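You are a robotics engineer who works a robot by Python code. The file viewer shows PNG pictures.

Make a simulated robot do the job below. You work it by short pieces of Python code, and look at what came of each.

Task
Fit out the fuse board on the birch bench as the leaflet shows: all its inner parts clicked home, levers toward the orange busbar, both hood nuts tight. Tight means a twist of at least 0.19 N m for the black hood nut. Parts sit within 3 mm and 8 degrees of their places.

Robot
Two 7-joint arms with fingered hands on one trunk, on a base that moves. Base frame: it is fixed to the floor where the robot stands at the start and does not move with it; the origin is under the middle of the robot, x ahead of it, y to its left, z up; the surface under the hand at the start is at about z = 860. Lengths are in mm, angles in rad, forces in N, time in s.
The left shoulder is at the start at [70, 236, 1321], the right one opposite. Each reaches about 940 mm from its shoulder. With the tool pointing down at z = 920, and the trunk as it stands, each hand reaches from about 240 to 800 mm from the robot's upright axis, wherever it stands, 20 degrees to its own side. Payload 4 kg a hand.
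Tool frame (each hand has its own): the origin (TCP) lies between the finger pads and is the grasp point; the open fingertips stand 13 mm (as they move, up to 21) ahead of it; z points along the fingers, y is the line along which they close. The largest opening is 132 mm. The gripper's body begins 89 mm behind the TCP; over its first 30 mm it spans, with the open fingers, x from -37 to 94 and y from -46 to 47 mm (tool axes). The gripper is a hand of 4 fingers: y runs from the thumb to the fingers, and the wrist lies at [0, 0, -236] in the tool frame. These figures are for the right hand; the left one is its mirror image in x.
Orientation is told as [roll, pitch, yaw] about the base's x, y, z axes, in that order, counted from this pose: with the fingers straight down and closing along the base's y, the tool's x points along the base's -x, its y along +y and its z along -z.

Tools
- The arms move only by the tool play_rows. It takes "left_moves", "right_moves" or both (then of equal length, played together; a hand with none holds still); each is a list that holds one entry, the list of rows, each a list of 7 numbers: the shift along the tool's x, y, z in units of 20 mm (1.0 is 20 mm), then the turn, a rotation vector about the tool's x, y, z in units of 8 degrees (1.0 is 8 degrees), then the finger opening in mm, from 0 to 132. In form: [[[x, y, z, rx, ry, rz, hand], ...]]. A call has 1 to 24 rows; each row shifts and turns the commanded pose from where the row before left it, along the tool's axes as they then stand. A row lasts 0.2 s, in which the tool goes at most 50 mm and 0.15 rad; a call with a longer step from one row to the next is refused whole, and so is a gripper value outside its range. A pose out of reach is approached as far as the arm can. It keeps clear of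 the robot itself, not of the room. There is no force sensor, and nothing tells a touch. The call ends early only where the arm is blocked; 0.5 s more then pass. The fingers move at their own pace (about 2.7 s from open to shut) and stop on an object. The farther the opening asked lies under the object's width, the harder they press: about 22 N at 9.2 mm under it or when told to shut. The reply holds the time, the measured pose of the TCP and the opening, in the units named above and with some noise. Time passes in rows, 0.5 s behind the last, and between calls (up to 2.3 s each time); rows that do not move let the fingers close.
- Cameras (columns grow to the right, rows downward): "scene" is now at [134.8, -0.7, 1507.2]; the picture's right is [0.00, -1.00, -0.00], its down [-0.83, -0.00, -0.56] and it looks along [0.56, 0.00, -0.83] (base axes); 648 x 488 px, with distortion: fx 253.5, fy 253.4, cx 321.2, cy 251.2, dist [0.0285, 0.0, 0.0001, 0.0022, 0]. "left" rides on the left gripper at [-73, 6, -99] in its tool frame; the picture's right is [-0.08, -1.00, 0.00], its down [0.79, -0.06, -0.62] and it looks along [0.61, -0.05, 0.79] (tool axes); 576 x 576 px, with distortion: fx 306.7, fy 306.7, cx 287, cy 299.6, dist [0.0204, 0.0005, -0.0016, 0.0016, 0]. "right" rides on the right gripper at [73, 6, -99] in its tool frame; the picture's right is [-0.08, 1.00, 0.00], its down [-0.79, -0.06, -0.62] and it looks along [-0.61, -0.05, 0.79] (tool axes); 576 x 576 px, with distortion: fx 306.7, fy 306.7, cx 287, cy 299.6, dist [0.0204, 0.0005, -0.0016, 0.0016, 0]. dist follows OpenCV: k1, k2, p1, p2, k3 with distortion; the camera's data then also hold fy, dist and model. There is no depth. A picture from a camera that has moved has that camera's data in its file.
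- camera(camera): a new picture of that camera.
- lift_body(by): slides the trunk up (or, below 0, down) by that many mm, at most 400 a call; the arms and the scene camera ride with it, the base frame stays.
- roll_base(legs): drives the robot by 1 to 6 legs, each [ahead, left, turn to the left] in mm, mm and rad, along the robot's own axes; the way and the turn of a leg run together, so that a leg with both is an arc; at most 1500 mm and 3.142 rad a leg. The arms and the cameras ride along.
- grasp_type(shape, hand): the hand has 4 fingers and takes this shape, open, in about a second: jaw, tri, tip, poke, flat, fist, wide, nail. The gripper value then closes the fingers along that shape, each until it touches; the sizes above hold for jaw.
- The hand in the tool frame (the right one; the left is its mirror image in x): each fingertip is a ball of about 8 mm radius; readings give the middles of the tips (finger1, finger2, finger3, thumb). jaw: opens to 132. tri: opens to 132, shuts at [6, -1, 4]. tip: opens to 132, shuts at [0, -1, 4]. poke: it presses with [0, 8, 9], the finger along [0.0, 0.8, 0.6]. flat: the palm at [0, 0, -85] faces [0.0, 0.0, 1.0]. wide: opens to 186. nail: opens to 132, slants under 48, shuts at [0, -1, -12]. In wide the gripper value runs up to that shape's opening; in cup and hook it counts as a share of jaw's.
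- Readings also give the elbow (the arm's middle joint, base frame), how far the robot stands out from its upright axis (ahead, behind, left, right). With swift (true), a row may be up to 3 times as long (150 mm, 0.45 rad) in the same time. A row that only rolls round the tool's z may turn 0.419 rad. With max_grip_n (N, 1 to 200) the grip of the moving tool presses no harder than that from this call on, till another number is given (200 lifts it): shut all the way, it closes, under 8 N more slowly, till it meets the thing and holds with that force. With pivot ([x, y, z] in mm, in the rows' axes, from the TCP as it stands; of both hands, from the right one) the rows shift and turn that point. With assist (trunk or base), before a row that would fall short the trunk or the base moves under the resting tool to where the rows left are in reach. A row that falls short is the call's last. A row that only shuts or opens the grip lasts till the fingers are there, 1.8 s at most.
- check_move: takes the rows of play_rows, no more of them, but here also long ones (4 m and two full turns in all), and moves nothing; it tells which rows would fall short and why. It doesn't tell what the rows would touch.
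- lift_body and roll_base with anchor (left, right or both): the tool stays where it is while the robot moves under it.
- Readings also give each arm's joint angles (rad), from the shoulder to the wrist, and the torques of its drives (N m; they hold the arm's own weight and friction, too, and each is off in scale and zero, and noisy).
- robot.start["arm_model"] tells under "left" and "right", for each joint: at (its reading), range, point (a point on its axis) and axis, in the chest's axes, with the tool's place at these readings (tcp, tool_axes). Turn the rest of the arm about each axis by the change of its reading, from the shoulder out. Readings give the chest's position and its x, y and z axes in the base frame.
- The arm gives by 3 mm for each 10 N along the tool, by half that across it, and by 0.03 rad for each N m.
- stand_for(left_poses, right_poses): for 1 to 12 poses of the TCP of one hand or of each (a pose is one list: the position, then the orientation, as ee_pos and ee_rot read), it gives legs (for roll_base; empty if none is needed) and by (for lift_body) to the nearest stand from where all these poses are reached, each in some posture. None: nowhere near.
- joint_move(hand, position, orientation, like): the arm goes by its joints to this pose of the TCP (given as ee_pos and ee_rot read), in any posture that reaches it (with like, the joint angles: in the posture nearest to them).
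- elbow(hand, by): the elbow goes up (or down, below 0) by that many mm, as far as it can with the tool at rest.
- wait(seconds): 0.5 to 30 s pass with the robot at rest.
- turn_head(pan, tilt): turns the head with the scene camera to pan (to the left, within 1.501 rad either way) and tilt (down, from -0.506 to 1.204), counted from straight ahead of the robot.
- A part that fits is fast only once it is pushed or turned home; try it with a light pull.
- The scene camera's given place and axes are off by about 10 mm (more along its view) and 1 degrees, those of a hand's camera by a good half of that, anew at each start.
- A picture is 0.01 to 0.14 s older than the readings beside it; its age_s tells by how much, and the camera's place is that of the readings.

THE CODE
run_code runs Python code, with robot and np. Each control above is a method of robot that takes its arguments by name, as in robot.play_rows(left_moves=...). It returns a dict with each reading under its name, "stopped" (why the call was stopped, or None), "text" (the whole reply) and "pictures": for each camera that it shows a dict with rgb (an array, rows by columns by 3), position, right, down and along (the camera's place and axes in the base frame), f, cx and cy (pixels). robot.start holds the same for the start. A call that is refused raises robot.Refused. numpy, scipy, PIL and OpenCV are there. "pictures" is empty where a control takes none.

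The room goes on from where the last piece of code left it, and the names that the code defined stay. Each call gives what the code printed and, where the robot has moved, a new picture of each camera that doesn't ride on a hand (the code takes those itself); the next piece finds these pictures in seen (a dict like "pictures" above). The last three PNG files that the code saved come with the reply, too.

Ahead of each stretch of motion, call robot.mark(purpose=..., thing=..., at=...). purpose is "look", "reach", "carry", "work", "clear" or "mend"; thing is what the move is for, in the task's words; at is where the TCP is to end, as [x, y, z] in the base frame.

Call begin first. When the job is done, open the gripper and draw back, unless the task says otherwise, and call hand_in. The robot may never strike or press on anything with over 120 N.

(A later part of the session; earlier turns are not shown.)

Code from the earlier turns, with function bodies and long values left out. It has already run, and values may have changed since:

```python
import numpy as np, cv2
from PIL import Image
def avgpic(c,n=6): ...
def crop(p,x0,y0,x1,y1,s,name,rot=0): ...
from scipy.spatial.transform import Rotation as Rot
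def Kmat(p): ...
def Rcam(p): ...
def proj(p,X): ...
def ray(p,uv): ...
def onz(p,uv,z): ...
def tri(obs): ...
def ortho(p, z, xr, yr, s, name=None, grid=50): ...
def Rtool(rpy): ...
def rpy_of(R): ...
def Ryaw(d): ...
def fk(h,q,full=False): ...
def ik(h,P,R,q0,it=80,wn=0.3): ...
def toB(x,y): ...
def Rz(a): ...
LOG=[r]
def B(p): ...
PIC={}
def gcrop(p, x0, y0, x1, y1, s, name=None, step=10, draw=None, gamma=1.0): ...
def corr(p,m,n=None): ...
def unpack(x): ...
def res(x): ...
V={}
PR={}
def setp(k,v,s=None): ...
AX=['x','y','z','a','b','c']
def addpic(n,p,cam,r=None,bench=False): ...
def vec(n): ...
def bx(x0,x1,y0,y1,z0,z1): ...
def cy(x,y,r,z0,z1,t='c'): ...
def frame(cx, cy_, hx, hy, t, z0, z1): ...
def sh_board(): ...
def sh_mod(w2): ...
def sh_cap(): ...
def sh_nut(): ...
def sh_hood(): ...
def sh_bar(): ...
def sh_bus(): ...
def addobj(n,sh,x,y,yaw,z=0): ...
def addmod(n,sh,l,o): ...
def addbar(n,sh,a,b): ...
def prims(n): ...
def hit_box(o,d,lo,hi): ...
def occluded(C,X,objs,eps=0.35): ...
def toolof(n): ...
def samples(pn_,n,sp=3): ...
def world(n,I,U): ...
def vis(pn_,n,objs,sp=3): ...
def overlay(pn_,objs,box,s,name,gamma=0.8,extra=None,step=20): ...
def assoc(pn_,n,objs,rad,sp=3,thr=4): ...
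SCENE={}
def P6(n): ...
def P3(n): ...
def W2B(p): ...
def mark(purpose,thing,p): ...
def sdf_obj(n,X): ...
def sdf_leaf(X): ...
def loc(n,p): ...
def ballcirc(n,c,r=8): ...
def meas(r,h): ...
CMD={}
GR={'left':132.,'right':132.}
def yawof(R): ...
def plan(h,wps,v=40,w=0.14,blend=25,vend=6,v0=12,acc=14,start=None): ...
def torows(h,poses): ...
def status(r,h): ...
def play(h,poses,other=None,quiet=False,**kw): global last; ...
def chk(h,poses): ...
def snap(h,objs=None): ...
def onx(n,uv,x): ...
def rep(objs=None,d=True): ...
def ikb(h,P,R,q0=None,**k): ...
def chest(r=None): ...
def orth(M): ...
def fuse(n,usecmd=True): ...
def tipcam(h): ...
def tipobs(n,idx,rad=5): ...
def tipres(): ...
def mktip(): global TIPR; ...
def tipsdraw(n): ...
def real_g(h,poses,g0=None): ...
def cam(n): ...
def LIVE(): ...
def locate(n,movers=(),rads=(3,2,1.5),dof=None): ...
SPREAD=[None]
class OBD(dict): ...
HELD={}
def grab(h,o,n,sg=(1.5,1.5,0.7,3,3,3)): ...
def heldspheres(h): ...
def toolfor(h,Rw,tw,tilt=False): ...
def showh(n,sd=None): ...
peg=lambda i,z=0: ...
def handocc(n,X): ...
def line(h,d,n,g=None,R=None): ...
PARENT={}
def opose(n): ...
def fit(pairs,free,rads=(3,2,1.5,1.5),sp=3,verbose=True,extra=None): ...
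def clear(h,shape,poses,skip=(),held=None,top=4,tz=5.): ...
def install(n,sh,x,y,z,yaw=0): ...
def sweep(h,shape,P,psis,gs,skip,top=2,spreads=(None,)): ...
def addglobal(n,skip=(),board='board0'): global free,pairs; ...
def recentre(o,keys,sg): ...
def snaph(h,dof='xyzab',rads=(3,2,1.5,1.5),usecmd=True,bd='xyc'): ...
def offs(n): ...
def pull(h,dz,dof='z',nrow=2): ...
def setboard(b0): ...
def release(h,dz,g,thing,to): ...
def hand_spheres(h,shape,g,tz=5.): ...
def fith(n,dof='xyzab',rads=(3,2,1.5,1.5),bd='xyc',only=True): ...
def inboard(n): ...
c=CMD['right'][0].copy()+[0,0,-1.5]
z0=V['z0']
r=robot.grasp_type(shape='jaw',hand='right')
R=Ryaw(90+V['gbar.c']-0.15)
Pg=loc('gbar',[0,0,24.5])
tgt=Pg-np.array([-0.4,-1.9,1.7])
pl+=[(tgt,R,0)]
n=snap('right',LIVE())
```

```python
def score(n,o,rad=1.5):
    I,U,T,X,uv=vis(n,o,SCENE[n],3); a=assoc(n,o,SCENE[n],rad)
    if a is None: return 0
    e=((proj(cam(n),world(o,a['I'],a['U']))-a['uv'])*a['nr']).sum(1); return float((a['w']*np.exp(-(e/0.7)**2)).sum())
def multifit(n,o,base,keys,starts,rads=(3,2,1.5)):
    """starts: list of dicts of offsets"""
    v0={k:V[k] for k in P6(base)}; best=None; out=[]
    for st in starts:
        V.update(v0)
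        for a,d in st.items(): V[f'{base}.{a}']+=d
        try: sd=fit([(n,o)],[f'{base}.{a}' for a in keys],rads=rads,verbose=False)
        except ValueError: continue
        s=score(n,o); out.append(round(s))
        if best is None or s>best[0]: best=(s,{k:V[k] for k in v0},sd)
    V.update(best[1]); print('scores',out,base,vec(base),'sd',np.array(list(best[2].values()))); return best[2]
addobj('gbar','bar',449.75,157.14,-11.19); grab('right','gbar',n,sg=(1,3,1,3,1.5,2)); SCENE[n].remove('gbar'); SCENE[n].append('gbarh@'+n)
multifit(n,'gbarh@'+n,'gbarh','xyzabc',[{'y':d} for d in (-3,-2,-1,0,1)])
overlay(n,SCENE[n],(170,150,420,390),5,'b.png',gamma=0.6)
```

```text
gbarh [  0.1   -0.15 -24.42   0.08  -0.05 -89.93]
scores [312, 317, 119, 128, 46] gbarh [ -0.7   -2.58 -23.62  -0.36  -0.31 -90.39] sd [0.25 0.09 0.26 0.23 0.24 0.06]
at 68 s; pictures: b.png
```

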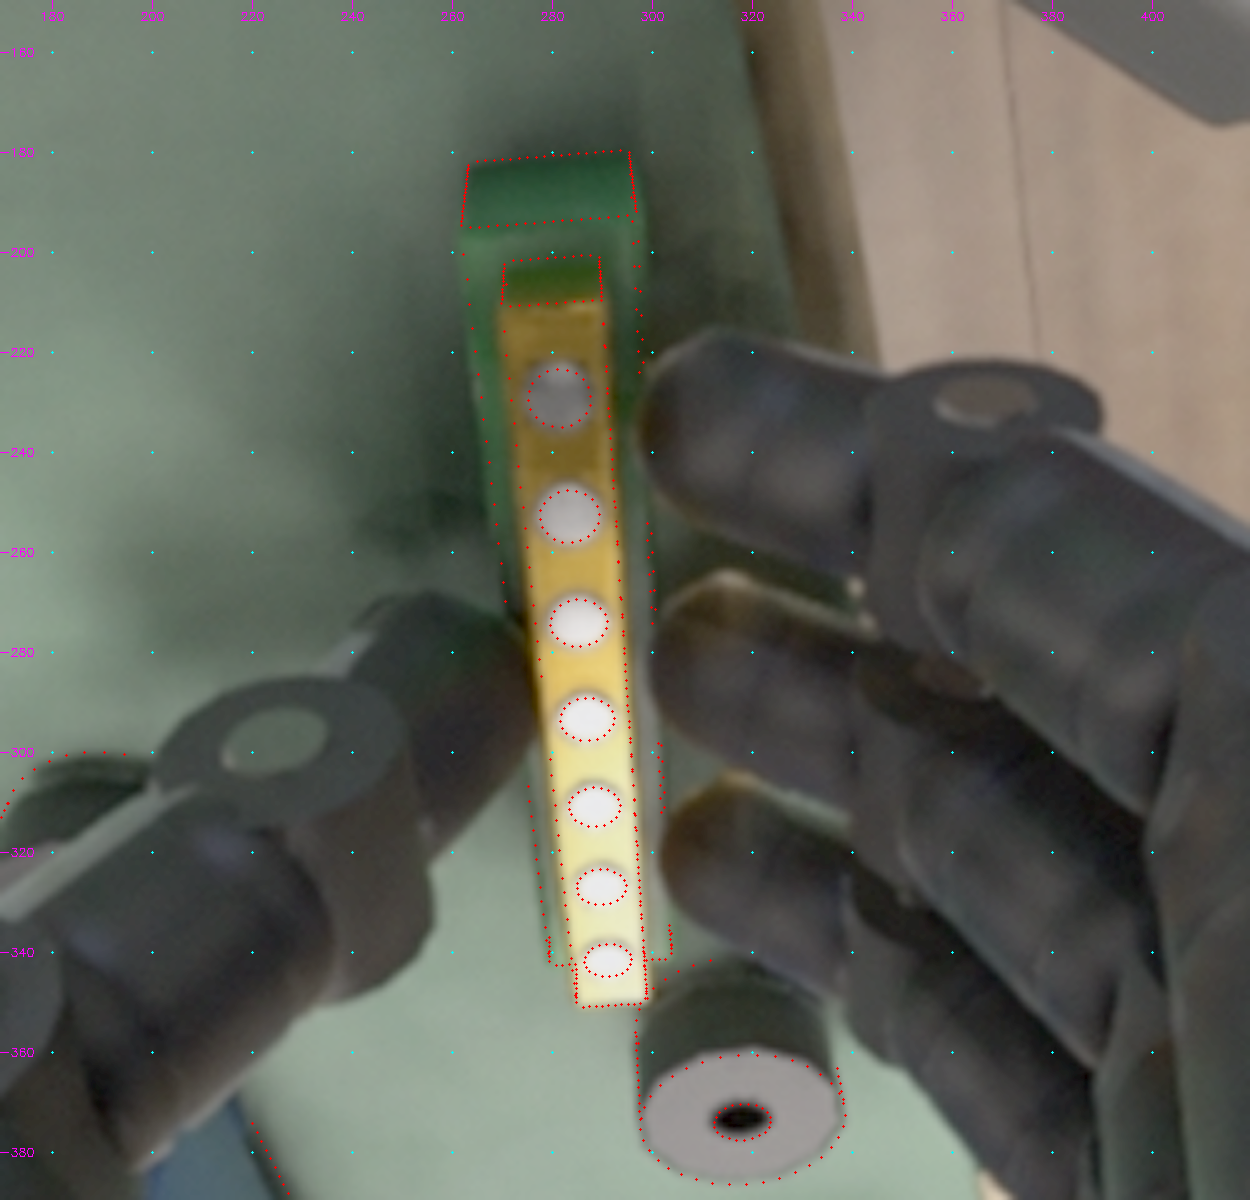

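```python
def slot(x,y,z=0,yaw=0):
    Rb,tb=opose('board'); return Rb@Rz(np.radians(yaw)),Rb@np.array([x,y,V['bF']+z])+tb
P,R=toolfor('right',*slot(V['gV'],V['gW'],0)); print(P,yawof(R))
mark('carry','green earth bar',P)
c=CMD['right'][0].copy()
play('right',[(c+[0,0,z],CMD['right'][1],0) for z in (3,9,18)])
n=snap('right',LIVE()); fuse(n); SCENE[n].append('gbarh@'+n); recentre('gbarh','xyzabc',(1,1,2,2,4,1))
multifit(n,'gbarh@'+n,'gbarh','xyzabc',[{},{'y':1},{'y':-1},{'z':-2}])
overlay(n,['gbarh@'+n],(170,150,420,390),5,'b.png',gamma=0.6)
```

```text
[708.9   52.88 900.41] 90.71684937744422
right t=69.3 stop=None cmd=[450.15 159.04 911.11] yaw=78.7 meas-cmd=[-0.45 -0.27  1.19] rot(mrad)=[0. 2. 2.] grip=8.2 tips=[[23.0, 9.7, 3.6], [0.4, 8.5, 5.3], [-22.8, 6.9, 3.9], [-0.1, -11.2, 1.1]]
   q=[1.667, 0.103, -1.99, 1.918, -1.152, -0.047, 0.421] tau=[14.32, 0.29, 4.8, -0.5, -0.11, -0.09, -0.17] trunk=[-800.0, 140.0]
scores [109, 184, 103, 202] gbarh [ -1.12  -3.39 -26.17  -1.11  -5.38 -90.89] sd [0.26 0.1  0.29 0.25 0.28 0.09]
at 69 s; pictures: scene, b.png
```

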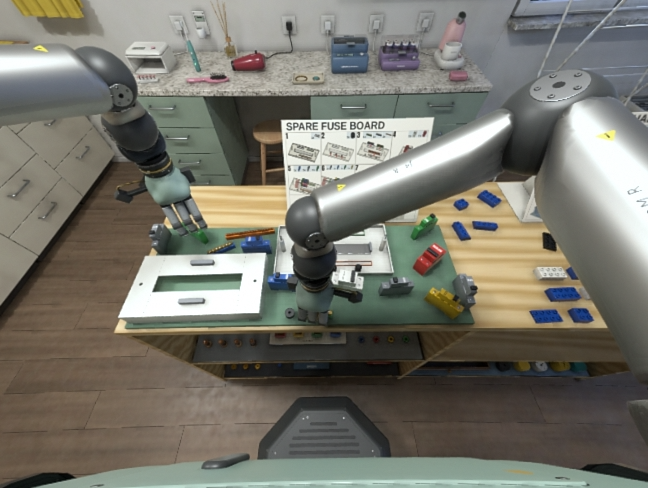

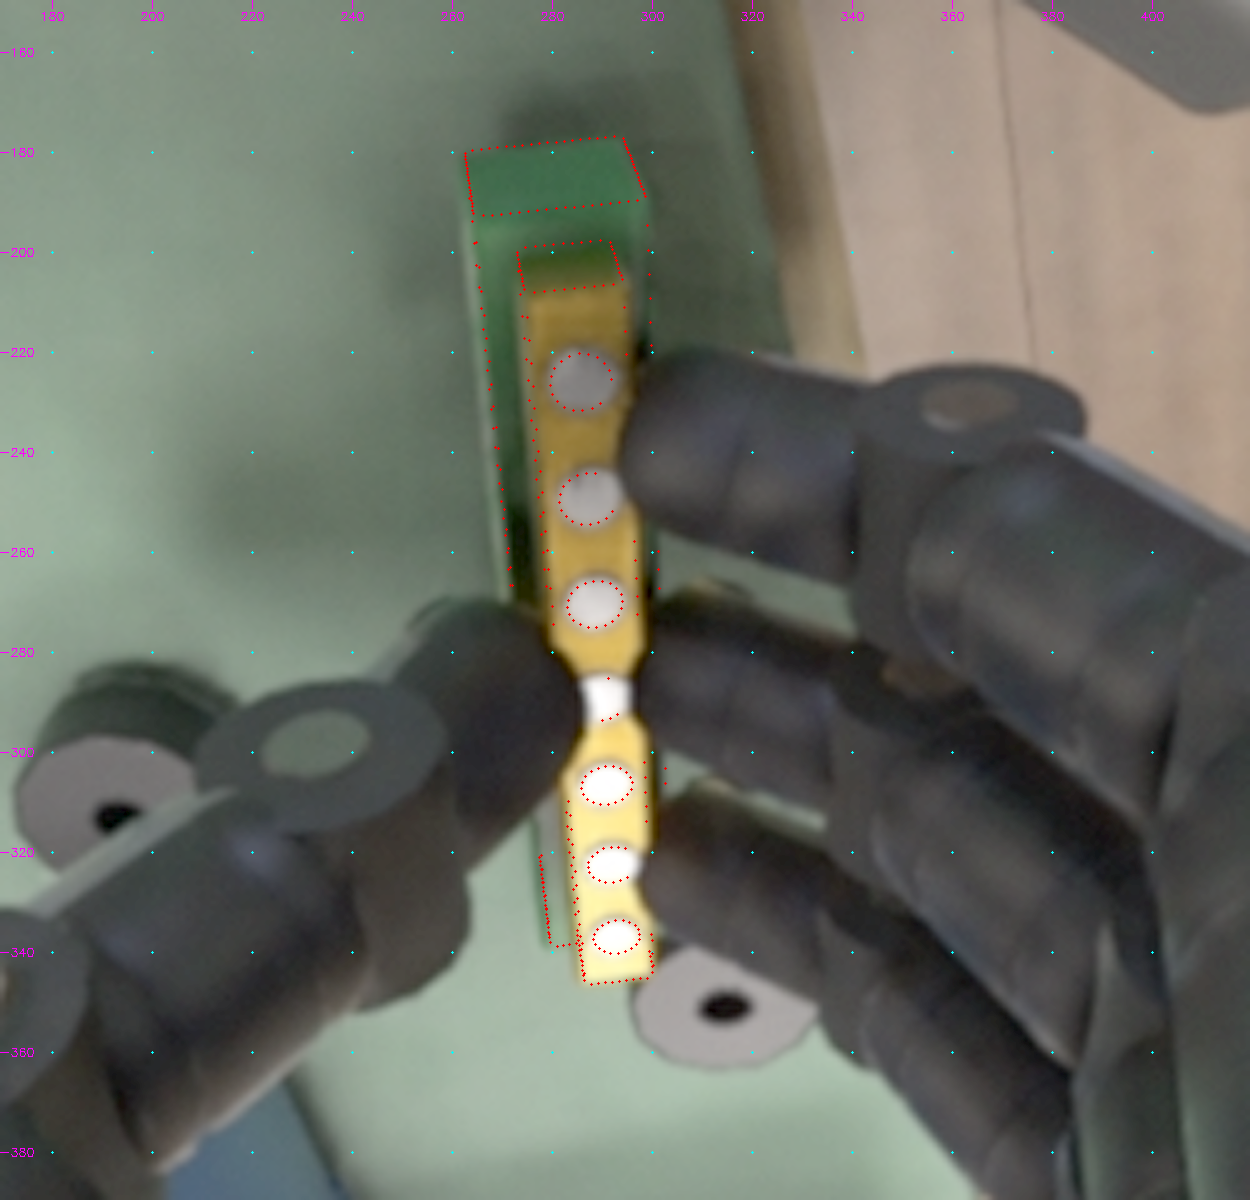

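```python
n0=n
r=robot.wait(seconds=1.0); last=r; LOG.append(r); status(r,'right')
n=snap('right',LIVE()); fuse(n); SCENE[n].append('gbarh@'+n); recentre('gbarh','xyzabc',(1,1,2,2,4,1))
multifit(n,'gbarh@'+n,'gbarh','xyzabc',[{},{'z':-1}])
Image.fromarray(np.hstack([gcrop(PIC[k],230,160,350,360,5,gamma=0.6) for k in (n0,n)])).save('a.png')
```

```text
right t=70.3 stop=None cmd=[450.15 159.04 911.11] yaw=78.7 meas-cmd=[-0.33 -0.34  0.79] rot(mrad)=[1. 4. 2.] grip=6.7 tips=[[23.0, 9.7, 3.6], [-0.7, 7.7, 4.8], [-22.8, 6.9, 3.9], [0.3, -10.2, 2.2]]
   q=[1.667, 0.101, -1.99, 1.918, -1.152, -0.047, 0.421] tau=[14.56, 0.42, 5.22, -0.32, -0.05, -0.14, -0.11] trunk=[-800.0, 140.0]
scores [184, 184] gbarh [ -0.95  -3.55 -26.4   -0.68  -5.69 -90.49] sd [0.28 0.1  0.31 0.28 0.29 0.09]
at 70 s; pictures: scene, a.png
```

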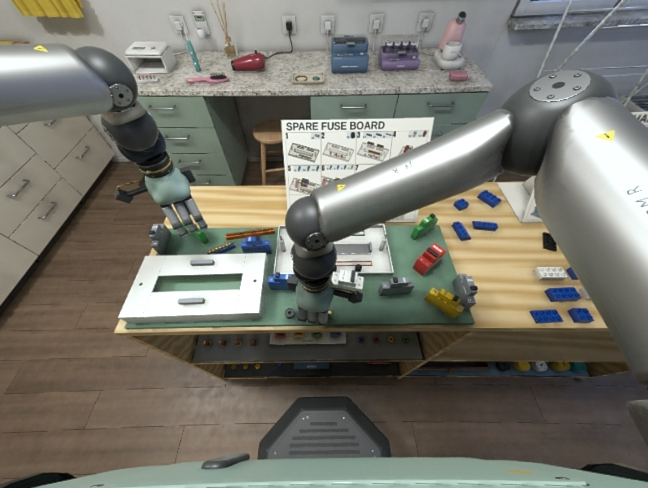

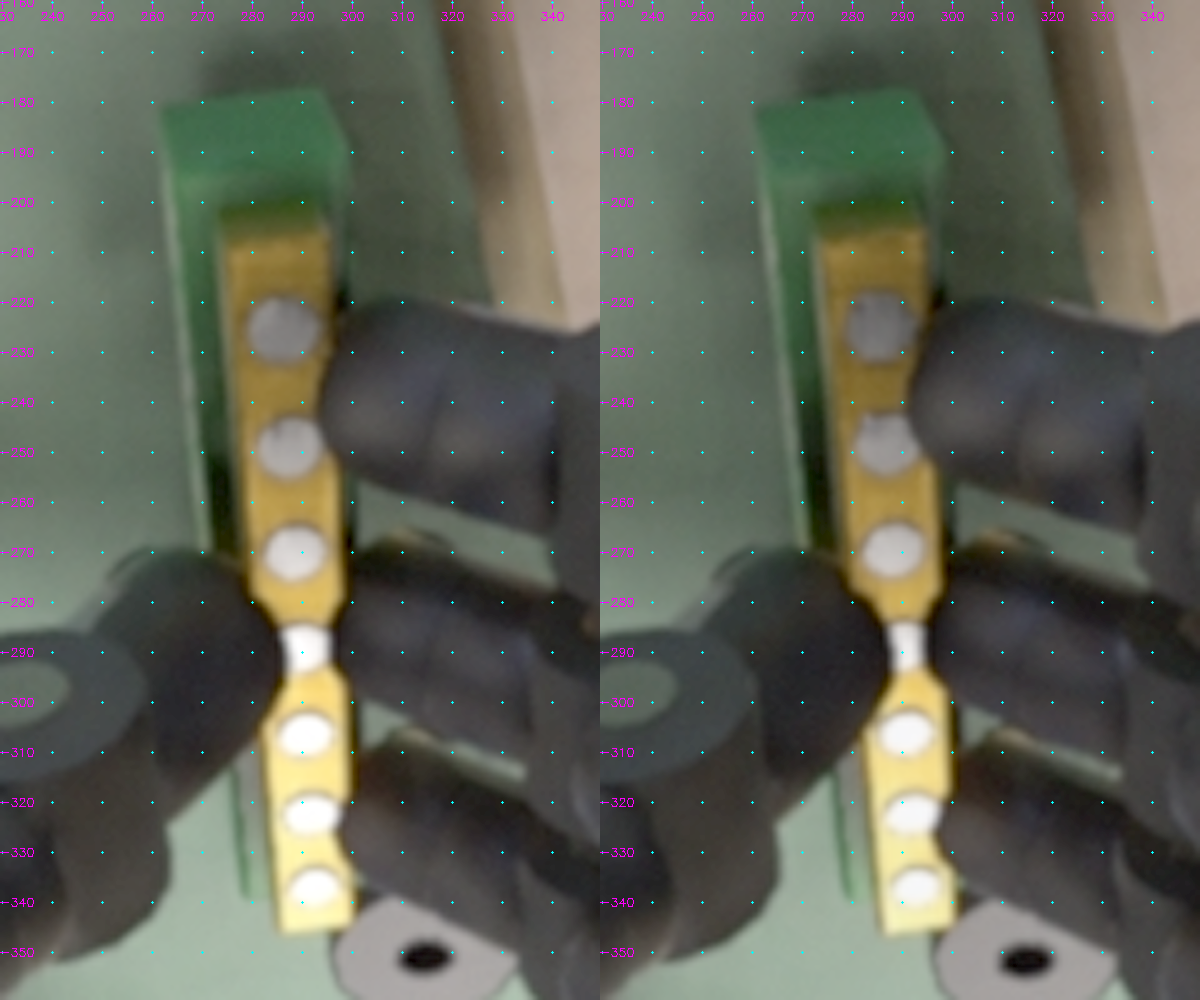

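```python
P,R=toolfor('right',*slot(V['gV'],V['gW'],10),tilt=True); z0=V['z0']; c=CMD['right'][0]
print(P,np.degrees(rpy_of(R)))
pl=plan('right',[([c[0]+5,c[1],z0+120],None,0),([P[0],P[1],z0+120],R,0),(P+[0,0.8,-1],R,0)],v=36,blend=30)
cl=clear('right','jaw',[(a,b,2) for a,b,_ in pl],held=heldspheres('right'),skip=('mat',),top=4); print(len(pl),cl)
print(clear('right','jaw',[(P-[0,0,10.5],R,g) for g in(2,16)],skip=('mat',),top=4),ikb('right',P,R))
if cl[0][1][0]>2:
    play('right',pl); recentre('gbarh','xyzabc',(1,1,1,2,3,1))
    n=snaph('right',dof='xyzabc',rads=(4,3,2,1.5))
    overlay(n,SCENE[n],(0,0,576,500),2.2,'a.png',gamma=0.7)
    overlay(n,SCENE[n],(200,130,380,370),5,'b.png',gamma=0.6)
```

```text
[710.56  52.81 913.42] [ 5.68 -0.72 90.81]
13 [('board', (5.0, 'held')), ('rcd', (22.9, 'held')), ('nutB', (23.5, 'held')), ('leaflet', (36.4, 'thumb2'))]
[('board', (-0.6, 'thumbtip')), ('leaflet', (28.7, 'thumb2')), ('capP2', (84.2, 'mid1')), ('capP1', (90.2, 'out1'))] (array([ 1.56, -0.02, -2.14,  0.67, -1.25,  0.51, -0.83]), np.float64(2.799213746640164e-13), np.float64(7.291970146427913e-16), np.float64(0.21231271395925866))
right t=73.5 stop=None cmd=[710.56  53.61 912.42] yaw=90.8 meas-cmd=[ 1.17 -1.12  0.78] rot(mrad)=[ 1.  1. -0.] grip=5.9 tips=[[22.6, 8.3, 4.1], [-0.7, 7.7, 4.8], [-23.8, 8.1, 5.5], [0.3, -10.2, 2.2]]
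   q=[1.635, 0.0, -2.258, 0.813, -1.131, 0.586, -0.686] tau=[19.92, -0.18, 2.46, -4.32, -0.09, 0.02, -0.14] trunk=[-800.0, 140.0]
R30 tool-cmd [ 0.84 -0.98  1.4 ] rot mrad [-0.9  0.8  0.2] noise [-0.03 -0.04  0.57 -2.3   0.86  0.04]
  in hand [ -0.76  -3.9  -26.9   -0.48  -6.35 -90.78] sd [0.18 0.12 0.23 0.22 0.32 0.1 ] | in board [ 63.04 -60.44  16.34] [ 0.11 -0.62 -0.27]
  board [649.24 112.29   0.     0.     0.     0.31]
at 73 s; pictures: scene, a.png, b.png
```

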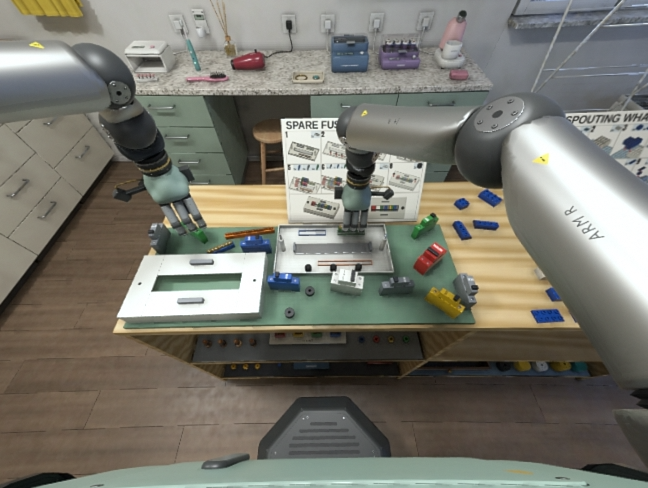

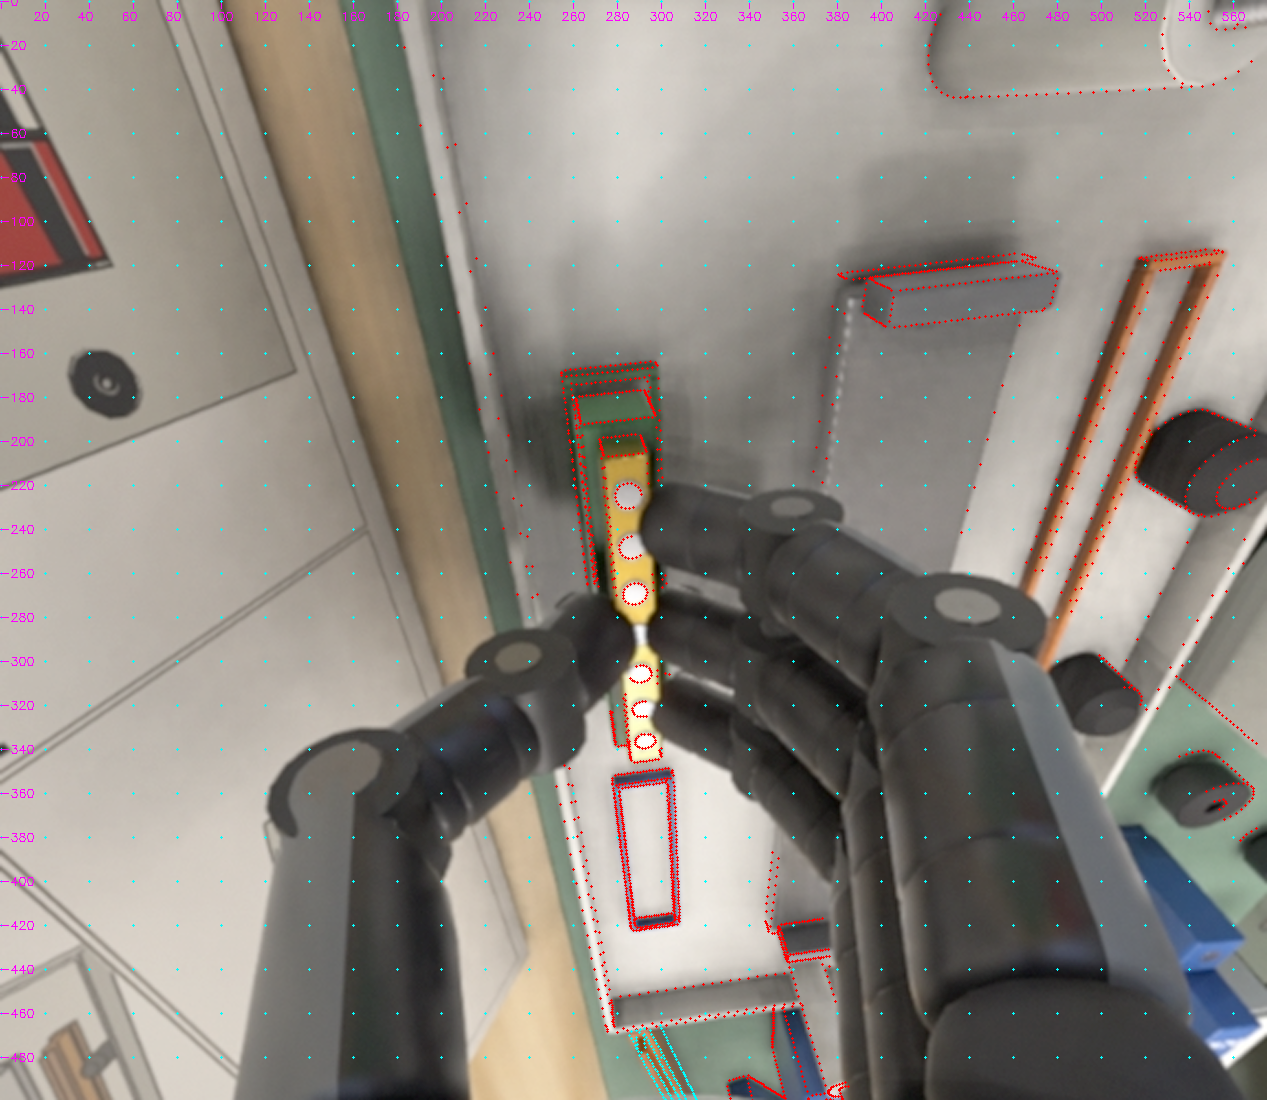

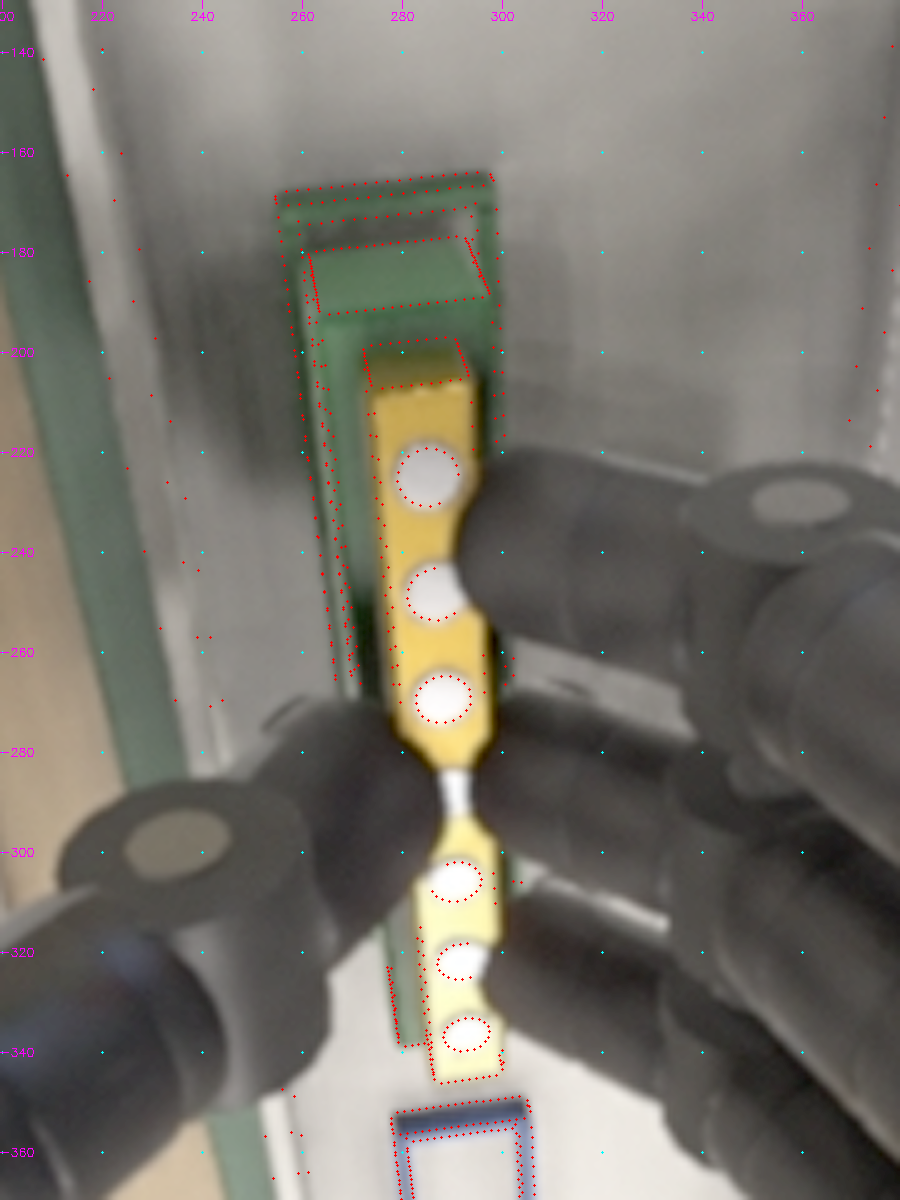

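```python
def seatplan(h,n,x,y,z=0,yaw=0,tilt=True,over=7,step=3.2,lift=0):
    b=HELD[h]; Ro,to=opose(f'{b}@{n}'); Rw,tw=slot(x,y,z,yaw)
    dR=Rw@Ro.T
    if not tilt: dR=Rz(Rot.from_matrix(dR).as_rotvec()[2])
    P0,R0=CMD[h]; Rt,Pt=toolof(n); arm=Pt-to
    P1=P0+(np.r_[tw[:2],to[2]]+dR@arm-Pt); R1=dR@R0; dz=to[2]-tw[2]
    print('shift',P1-P0,'turn deg',np.degrees(Rot.from_matrix(dR).as_rotvec()),'down',round(dz,1))
    N=int(np.ceil((dz+over)/step)); out=[(P1-[0,0,0.3],R1,GR[h])]+[(P1-[0,0,(dz+over)*(i+1)/N],R1,GR[h]) for i in range(N)]
    return out
def snapl(h,dof='z',prev=None):
    """picture under load: the board stays fixed, the camera is free"""
    n=snap(h,LIVE()); fuse(n,False); b=HELD[h]; SCENE[n].append(f'{b}@{n}')
    for a,s in zip(AX,(1.5,1.5,1.5,2.5,2.5,2.5)): PR[f'{n}.{a}']=(0,s)
    objs=[a for a in SCENE[n] if a=='board' or a in PARENT]; best=None
    for st in [(0,0,0),(0,0,1.2),(0,0,-1.2),(1,0,0),(-1,0,0),(0,1,0),(0,-1,0)]:
        for a,v_ in zip(AX,st+(0,0,0)): V[f'{n}.{a}']=v_
        fit([(n,a) for a in objs],P6(n),rads=(3,2,1.5),verbose=False); s=sum(score(n,a) for a in objs)
        if best is None or s>best[0]: best=(s,vec(n))
    for a,v_ in zip(AX,best[1]): V[f'{n}.{a}']=v_
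    sd=multifit(n,f'{b}@{n}',b,dof,[{},{'z':1.2},{'z':-1.2},{'z':2.5},{'y':1},{'y':-1}]); showh(n); return n
pl=seatplan('right',n,V['gV'],V['gW'],over=7.5)
mark('work','green earth bar',pl[-1][0]+[0,0,7])
play('right',pl); recentre('gbarh','xyzabc',(.7,1,2,1,3,1)); n=snapl('right','xyzabc'); nP=n
overlay(n,SCENE[n],(200,130,380,370),5,'b.png',gamma=0.6)
```

```text
shift [-0.55  0.44  0.01] turn deg [-0.11  0.61  0.27] down 9.9
right t=75.1 stop=None cmd=[710.01  54.05 895.07] yaw=91.1 meas-cmd=[ 1.67 -0.42 13.93] rot(mrad)=[ 2. -5.  2.] grip=6.2 tips=[[23.4, 9.6, 3.5], [-0.7, 7.7, 4.8], [-23.1, 7.8, 3.1], [0.3, -10.2, 2.2]]
   q=[1.609, -0.038, -2.3, 0.737, -1.126, 0.635, -0.714] tau=[8.86, -0.91, 0.35, -1.64, 1.35, -1.32, -0.12] trunk=[-800.0, 140.0]
scores [168, 184, 151, 179, 201, 145] gbarh [ -1.01  -2.69 -26.5   -0.98  -4.55 -90.37] sd [0.27 0.08 0.3  0.29 0.23 0.07]
R31 tool-cmd [ 1.32 -0.3  14.17] rot mrad [ 0.3 -4.2  0.8] noise [-0.11  0.27  0.2  -2.93  1.67 -0.77]
  in hand [ -1.01  -2.69 -26.5   -0.98  -4.55 -90.37] sd  | in board [ 61.67 -59.6   12.29] [-0.38  1.51  0.46]
at 75 s; pictures: scene, b.png
```

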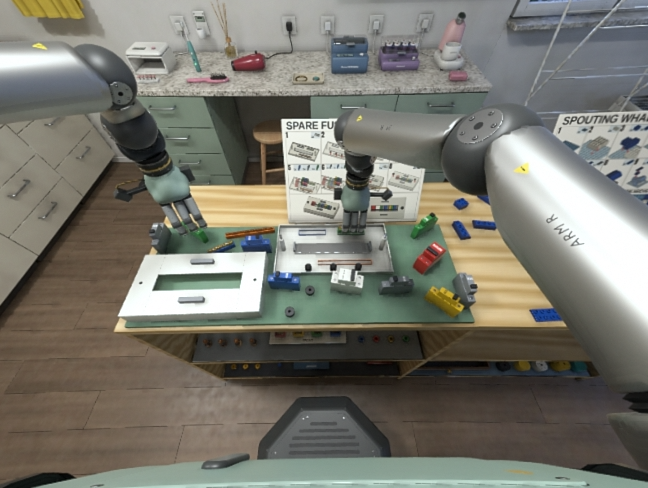

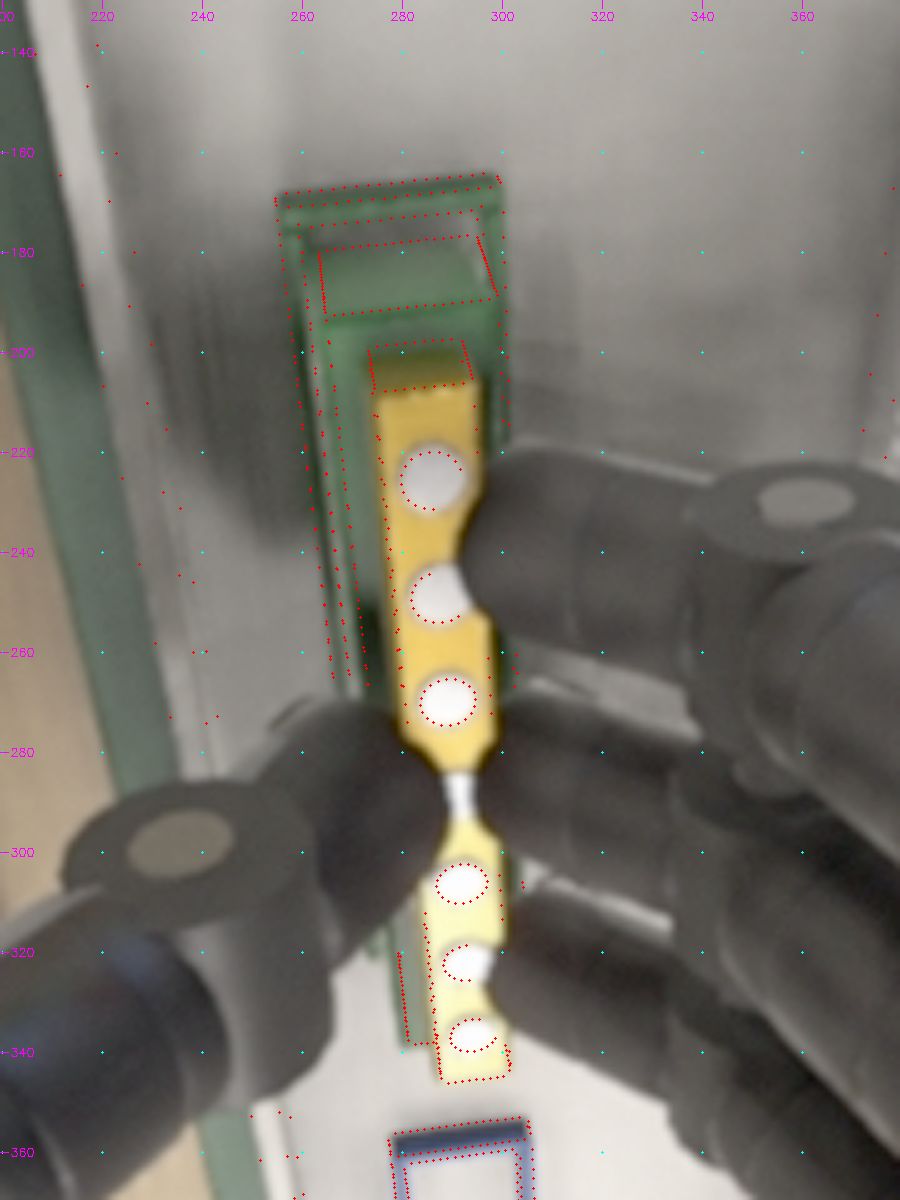

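```python
a=gcrop(PIC['R30'],245,155,315,215,9,gamma=0.7); b=gcrop(PIC['R31'],245,155,315,215,9,gamma=0.7)
c=gcrop(PIC['R30'],255,305,325,365,9,gamma=0.7); d=gcrop(PIC['R31'],255,305,325,365,9,gamma=0.7)
Image.fromarray(np.vstack([np.hstack([a,b]),np.hstack([c,d])])).save('a.png')
a=gcrop(PIC['R22'],5,155,75,215,9,gamma=0.9); b=gcrop(PIC['R22'],335,205,405,265,9,gamma=0.9)
c=gcrop(PIC['R31'],500,100,570,160,9,gamma=0.9); d=gcrop(PIC['R10'],50,280,120,340,9,gamma=0.9)
Image.fromarray(np.vstack([np.hstack([a,b]),np.hstack([c,d])])).save('b.png')
s=robot.camera(camera='scene')['pictures']['scene']; gcrop(s,290,205,385,250,13,'c.png')
```

```text
at 75 s; pictures: a.png, b.png, c.png
```

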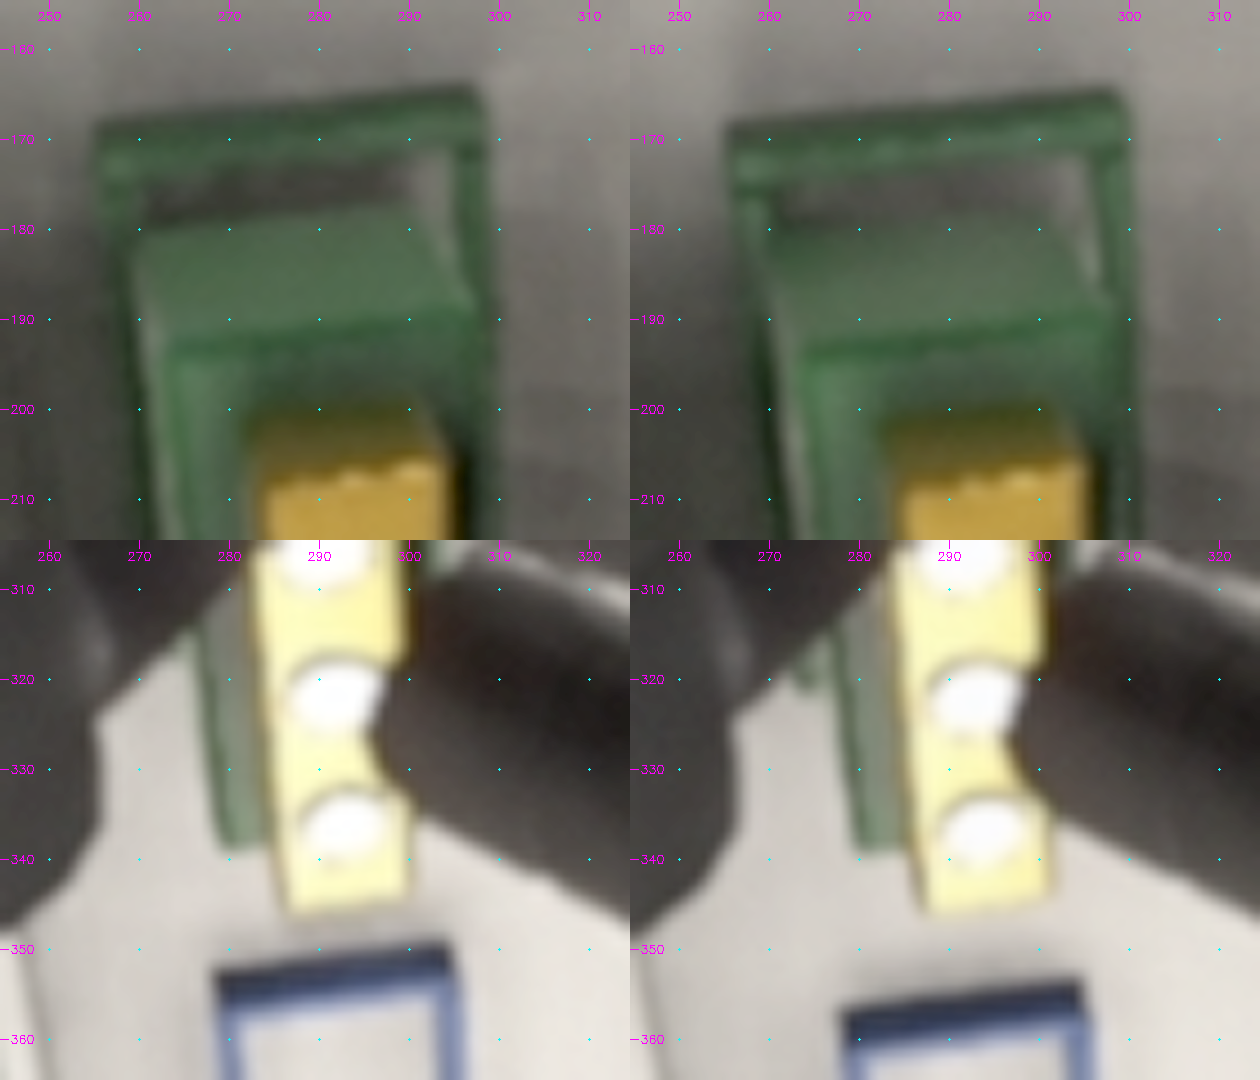

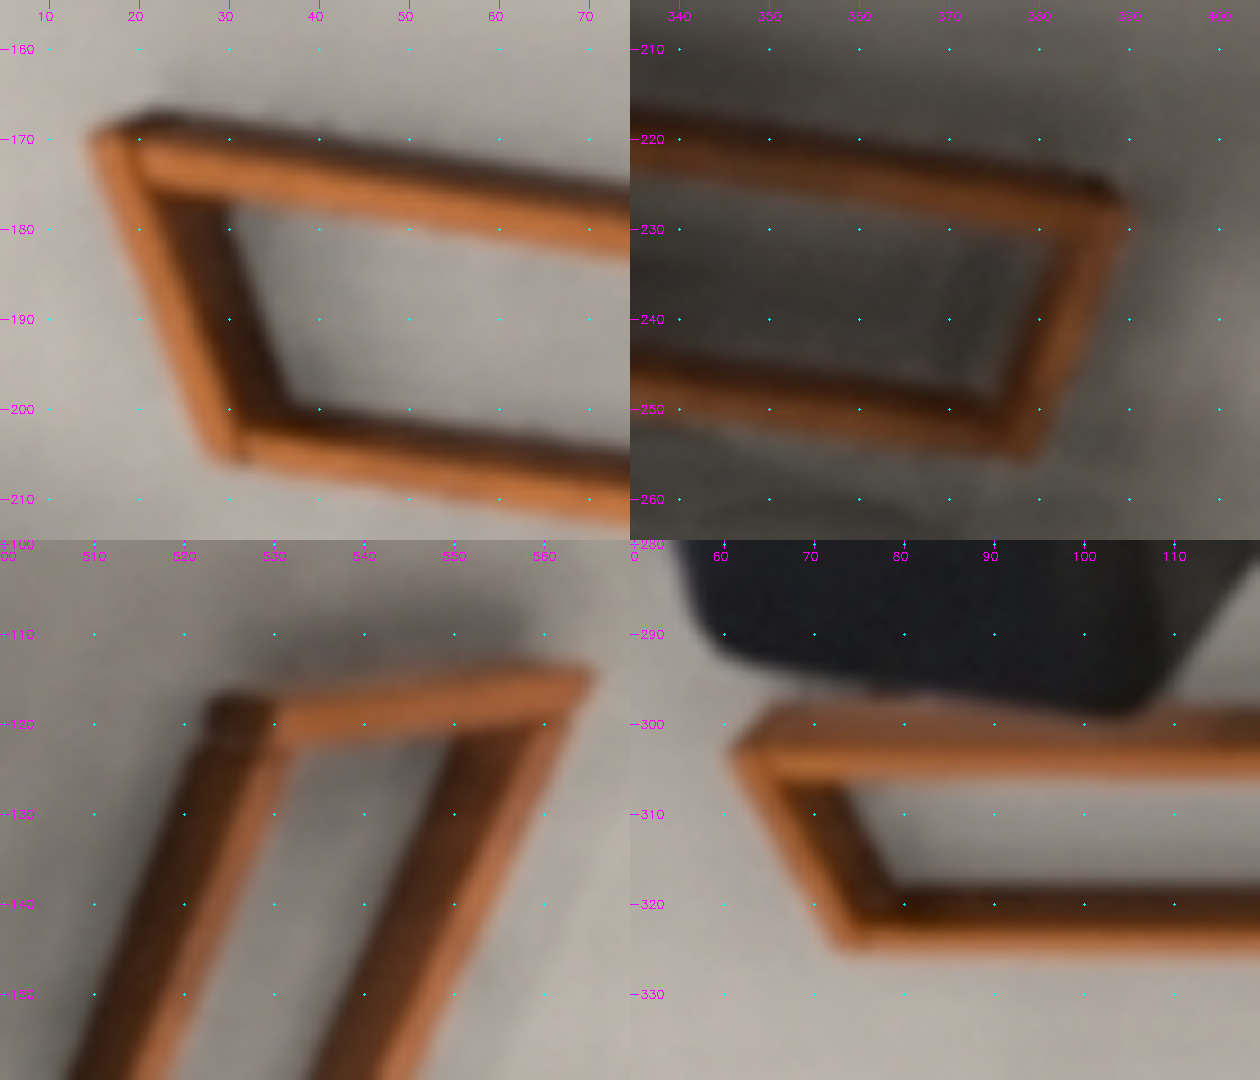

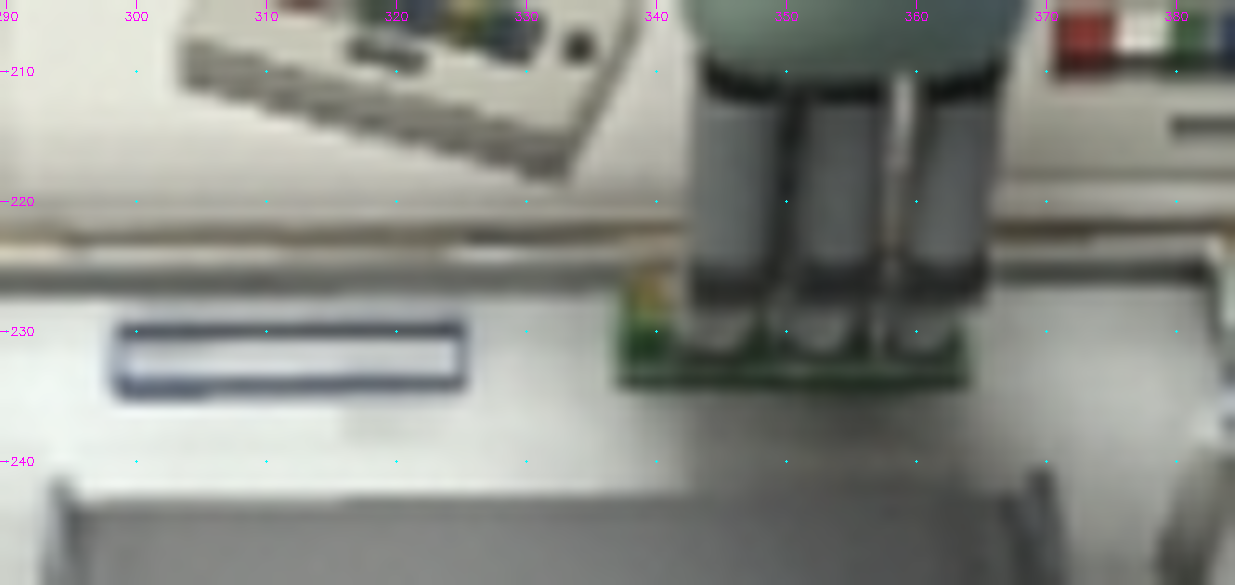

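```python
def onb(n,uv,z):
    Rb,tb=opose('board'); return (np.atleast_2d(onz(cam(n),uv,V['z0']+z))-tb)@Rb
for z in (10.5,12):
    print(z,'bar foot',onb('R31',[(259.3,181.5),(291,178.3)],z).round(2).tolist(),'frame inner',onb('R31',[(260.3,175.3),(295.2,171.8)],z).round(2).tolist(),'outer',onb('R31',[(255.3,170.5),(299.7,166.3),(272.5,321.8)],z).round(2).tolist())
    print('   shoulder',onb('R31',[(263.3,193.3),(297.5,189.5),(279.5,339.3)],z+13.5).round(2).tolist(),'brass top',onb('R31',[(274.3,208.7),(295.3,206.3),(287.3,346),(301.5,344.7)],z+22).round(2).tolist())
print('blue frame',onb('R31',[(277.7,356.3),(304.5,353)],6.5),onb('R31',[(277.7,360.7),(305.7,357.5)],10.5))
# thumb-side lean of the bar from its end face in R30
for k in ('R30','R31'): print(k,toolof(k)[1])
```

```text
10.5 bar foot [[70.23, -98.08, 10.5], [56.79, -98.07, 10.5]] frame inner [[69.53, -100.52, 10.5], [54.9, -100.51, 10.5]] outer [[71.35, -102.59, 10.5], [52.94, -102.5, 10.5], [71.85, -17.76, 10.5]]
   shoulder [[69.38, -97.82, 24.0], [56.0, -97.92, 24.0], [69.19, -16.49, 24.0]] brass top [[66.11, -94.75, 32.5], [58.2, -94.81, 32.5], [65.68, -19.56, 32.5], [58.12, -19.13, 32.5]]
12 bar foot [[70.25, -98.56, 12.0], [56.96, -98.55, 12.0]] frame inner [[69.56, -100.97, 12.0], [55.09, -100.96, 12.0]] outer [[71.36, -103.02, 12.0], [53.15, -102.93, 12.0], [71.85, -19.14, 12.0]]
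   shoulder [[69.41, -98.36, 25.5], [56.2, -98.45, 25.5], [69.23, -18.05, 25.5]] brass top [[66.19, -95.37, 34.0], [58.38, -95.43, 34.0], [65.76, -21.19, 34.0], [58.31, -20.78, 34.0]]
blue frame [[71.2  17.54  6.5 ]
 [53.11 17.78  6.5 ]] [[71.56 17.23 10.5 ]
 [52.97 17.74 10.5 ]]
R30 [711.4   52.62 913.82]
R31 [711.33  53.74 909.24]
at 75 s; pictures: none, as the robot has not moved
```

```python
print(onb('R30',[(259.0,181.0),(290.3,177.5)],14.7).round(2).tolist(),onb('R30',[(262.5,193),(296.7,189.3),(278.7,339)],29.8).round(2).tolist())
for k,v_ in dict(barL=40,barW=6.6,barH=15,brH=23.4,brL=37,gL=42.45,gD=9.25,frT=1.95,oL=77.45,oD=7.25).items(): V[k]=v_
recentre('gbarh','xyzabc',(1,1,2,1,3,1))
for k in('R30','R31'):
    multifit(k,'gbarh@'+k,'gbarh','xyzabc',[{},{'z':-1.5,'x':1},{'y':-1,'b':-2.5},{'z':-1.5,'x':1,'y':-1,'b':-2.5}]); print(inboard(k))
print(V['right.f'],vec('right'))
```

```text
[[70.34, -99.31, 14.7], [57.05, -99.4, 14.7]] [[69.63, -99.55, 29.8], [56.41, -99.56, 29.8], [69.99, -19.15, 29.8]]
scores [191, 187, 167, 167] gbarh [ -0.23  -3.23 -27.64  -0.43  -4.82 -90.45] sd [0.19 0.08 0.23 0.21 0.26 0.08]
(array([ 62.29, -59.9 ,  15.68]), array([0.2 , 0.91, 0.08]))
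scores [153, 153, 188, 187] gbarh [ -0.98  -4.57 -26.36  -1.21  -9.04 -90.31] sd [0.24 0.08 0.28 0.25 0.22 0.1 ]
(array([ 63.55, -59.54,  12.22]), array([-0.61, -2.98,  0.47]))
3.940784615954837 [-4.41 -1.51 -9.67 -6.23 12.31  5.29]
at 75 s; pictures: none, as the robot has not moved
```

```python
P0,R0=CMD['right']; dR=Rot.from_rotvec(np.radians([0.4,2.7,-0.3])).as_matrix(); arm=np.array([-4.3,0,26.5])
P1=P0+[-0.8,-1.0,15]+(dR@arm-arm); R1=dR@R0
mark('work','green earth bar',P1-[0,0,6])
play('right',[(P0+[0,0,7],R0,0),(P0+[0,0,15],R0,0),(P1,R1,0)])
n=snap('right',LIVE()); fuse(n); SCENE[n].append('gbarh@'+n)
fit([(n,a) for a in ['board']+list(PARENT)],P6(n),rads=(3,2,1.5)); recentre('gbarh','xyzabc',(1,1,1,1,3,1))
multifit(n,'gbarh@'+n,'gbarh','xyzabc',[{},{'z':-1.5,'x':1},{'y':-1,'b':-2.5},{'y':1,'b':2.5}]); showh(n)
a=gcrop(PIC[n],245,155,315,215,9,gamma=0.7); c=gcrop(PIC[n],255,305,325,365,9,gamma=0.7)
Image.fromarray(np.hstack([a,c])).save('a.png')
```

```text
right t=76.9 stop=None cmd=[710.46  52.88 910.25] yaw=90.7 meas-cmd=[ 0.41 -0.04 -0.05] rot(mrad)=[-3. -1.  2.] grip=6.2 tips=[[23.4, 9.6, 3.5], [-0.7, 7.7, 4.8], [-23.3, 7.8, 5.7], [0.3, -10.2, 2.2]]
   q=[1.599, -0.086, -2.365, 0.648, -1.152, 0.754, -0.752] tau=[20.91, 0.64, 1.53, -4.74, -0.18, -0.08, -0.03] trunk=[-800.0, 140.0]
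n 1090 med|e| 0.36 last step 0.14
scores [209, 209, 179, 152] gbarh [ -0.83  -4.59 -26.82  -0.84  -9.31 -90.74] sd [0.26 0.07 0.29 0.26 0.2  0.1 ]
R32 tool-cmd [0.62 0.1  0.53] rot mrad [-1.3 -0.3  1.6] noise [ 0.63  0.44  0.22 -0.21  0.54 -0.13]
  in hand [ -0.83  -4.59 -26.82  -0.84  -9.31 -90.74] sd  | in board [ 61.89 -60.01  13.25] [ 0.03 -0.32 -0.22]
at 77 s; pictures: scene, a.png
```

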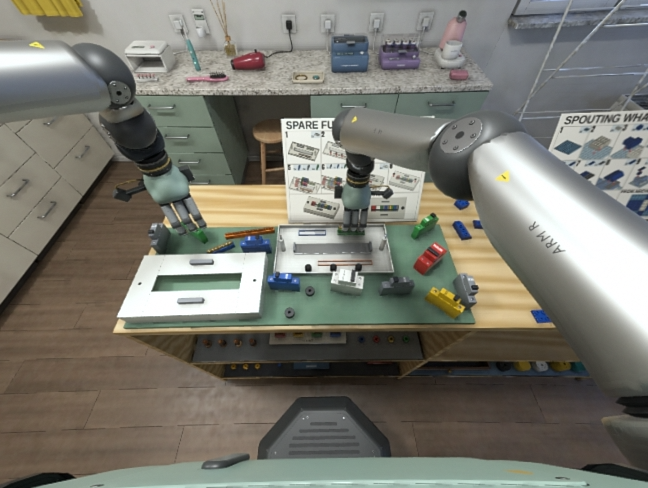

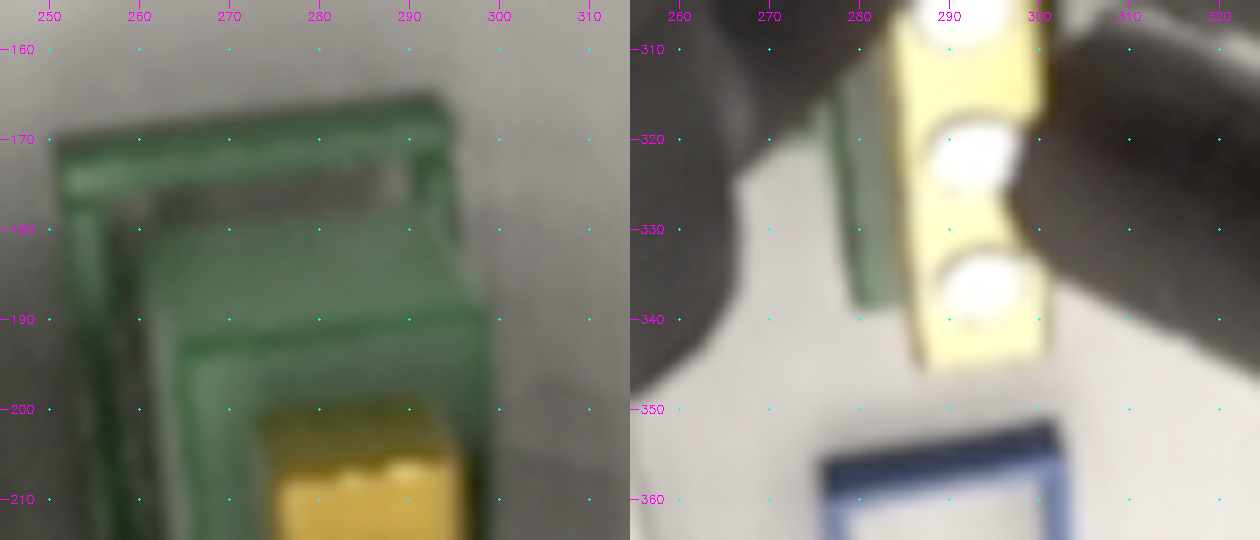

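```python
print('frame inner',onb(n,[(256.2,176),(290.5,171.8)],10.5).round(2).tolist(),'outer',onb(n,[(251.3,172),(295,166.7)],10.5).round(2).tolist())
for z in (11.8,12.5,13.2):
    print(z,'foot',onb(n,[(260,181),(291.7,177.7)],z).round(2).tolist(),'shoulder',onb(n,[(264.3,193.2),(298.7,189),(279.7,339)],z+15).round(2).tolist(),'brass',onb(n,[(275.2,208.5),(287.3,346)],z+23.4).round(2).tolist())
print(toolof(n)[1]-toolof('R31')[1])
```

```text
frame inner [[69.3, -100.76, 10.5], [54.72, -100.77, 10.5]] outer [[71.11, -102.57, 10.5], [52.7, -102.58, 10.5]]
11.8 foot [[68.05, -98.99, 11.8], [54.55, -98.74, 11.8]] shoulder [[67.93, -99.17, 26.8], [54.56, -99.11, 26.8], [68.34, -18.84, 26.8]] brass [[65.18, -96.17, 35.2], [65.4, -21.53, 35.2]]
12.5 foot [[68.09, -99.21, 12.5], [54.67, -98.96, 12.5]] shoulder [[67.98, -99.43, 27.5], [54.69, -99.36, 27.5], [68.39, -19.58, 27.5]] brass [[65.25, -96.46, 35.9], [65.47, -22.3, 35.9]]
13.2 foot [[68.14, -99.44, 13.2], [54.79, -99.19, 13.2]] shoulder [[68.03, -99.68, 28.2], [54.82, -99.62, 28.2], [68.44, -20.31, 28.2]] brass [[65.33, -96.76, 36.6], [65.54, -23.08, 36.6]]
[-0.25 -0.77  1.54]
at 77 s; pictures: none, as the robot has not moved
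```

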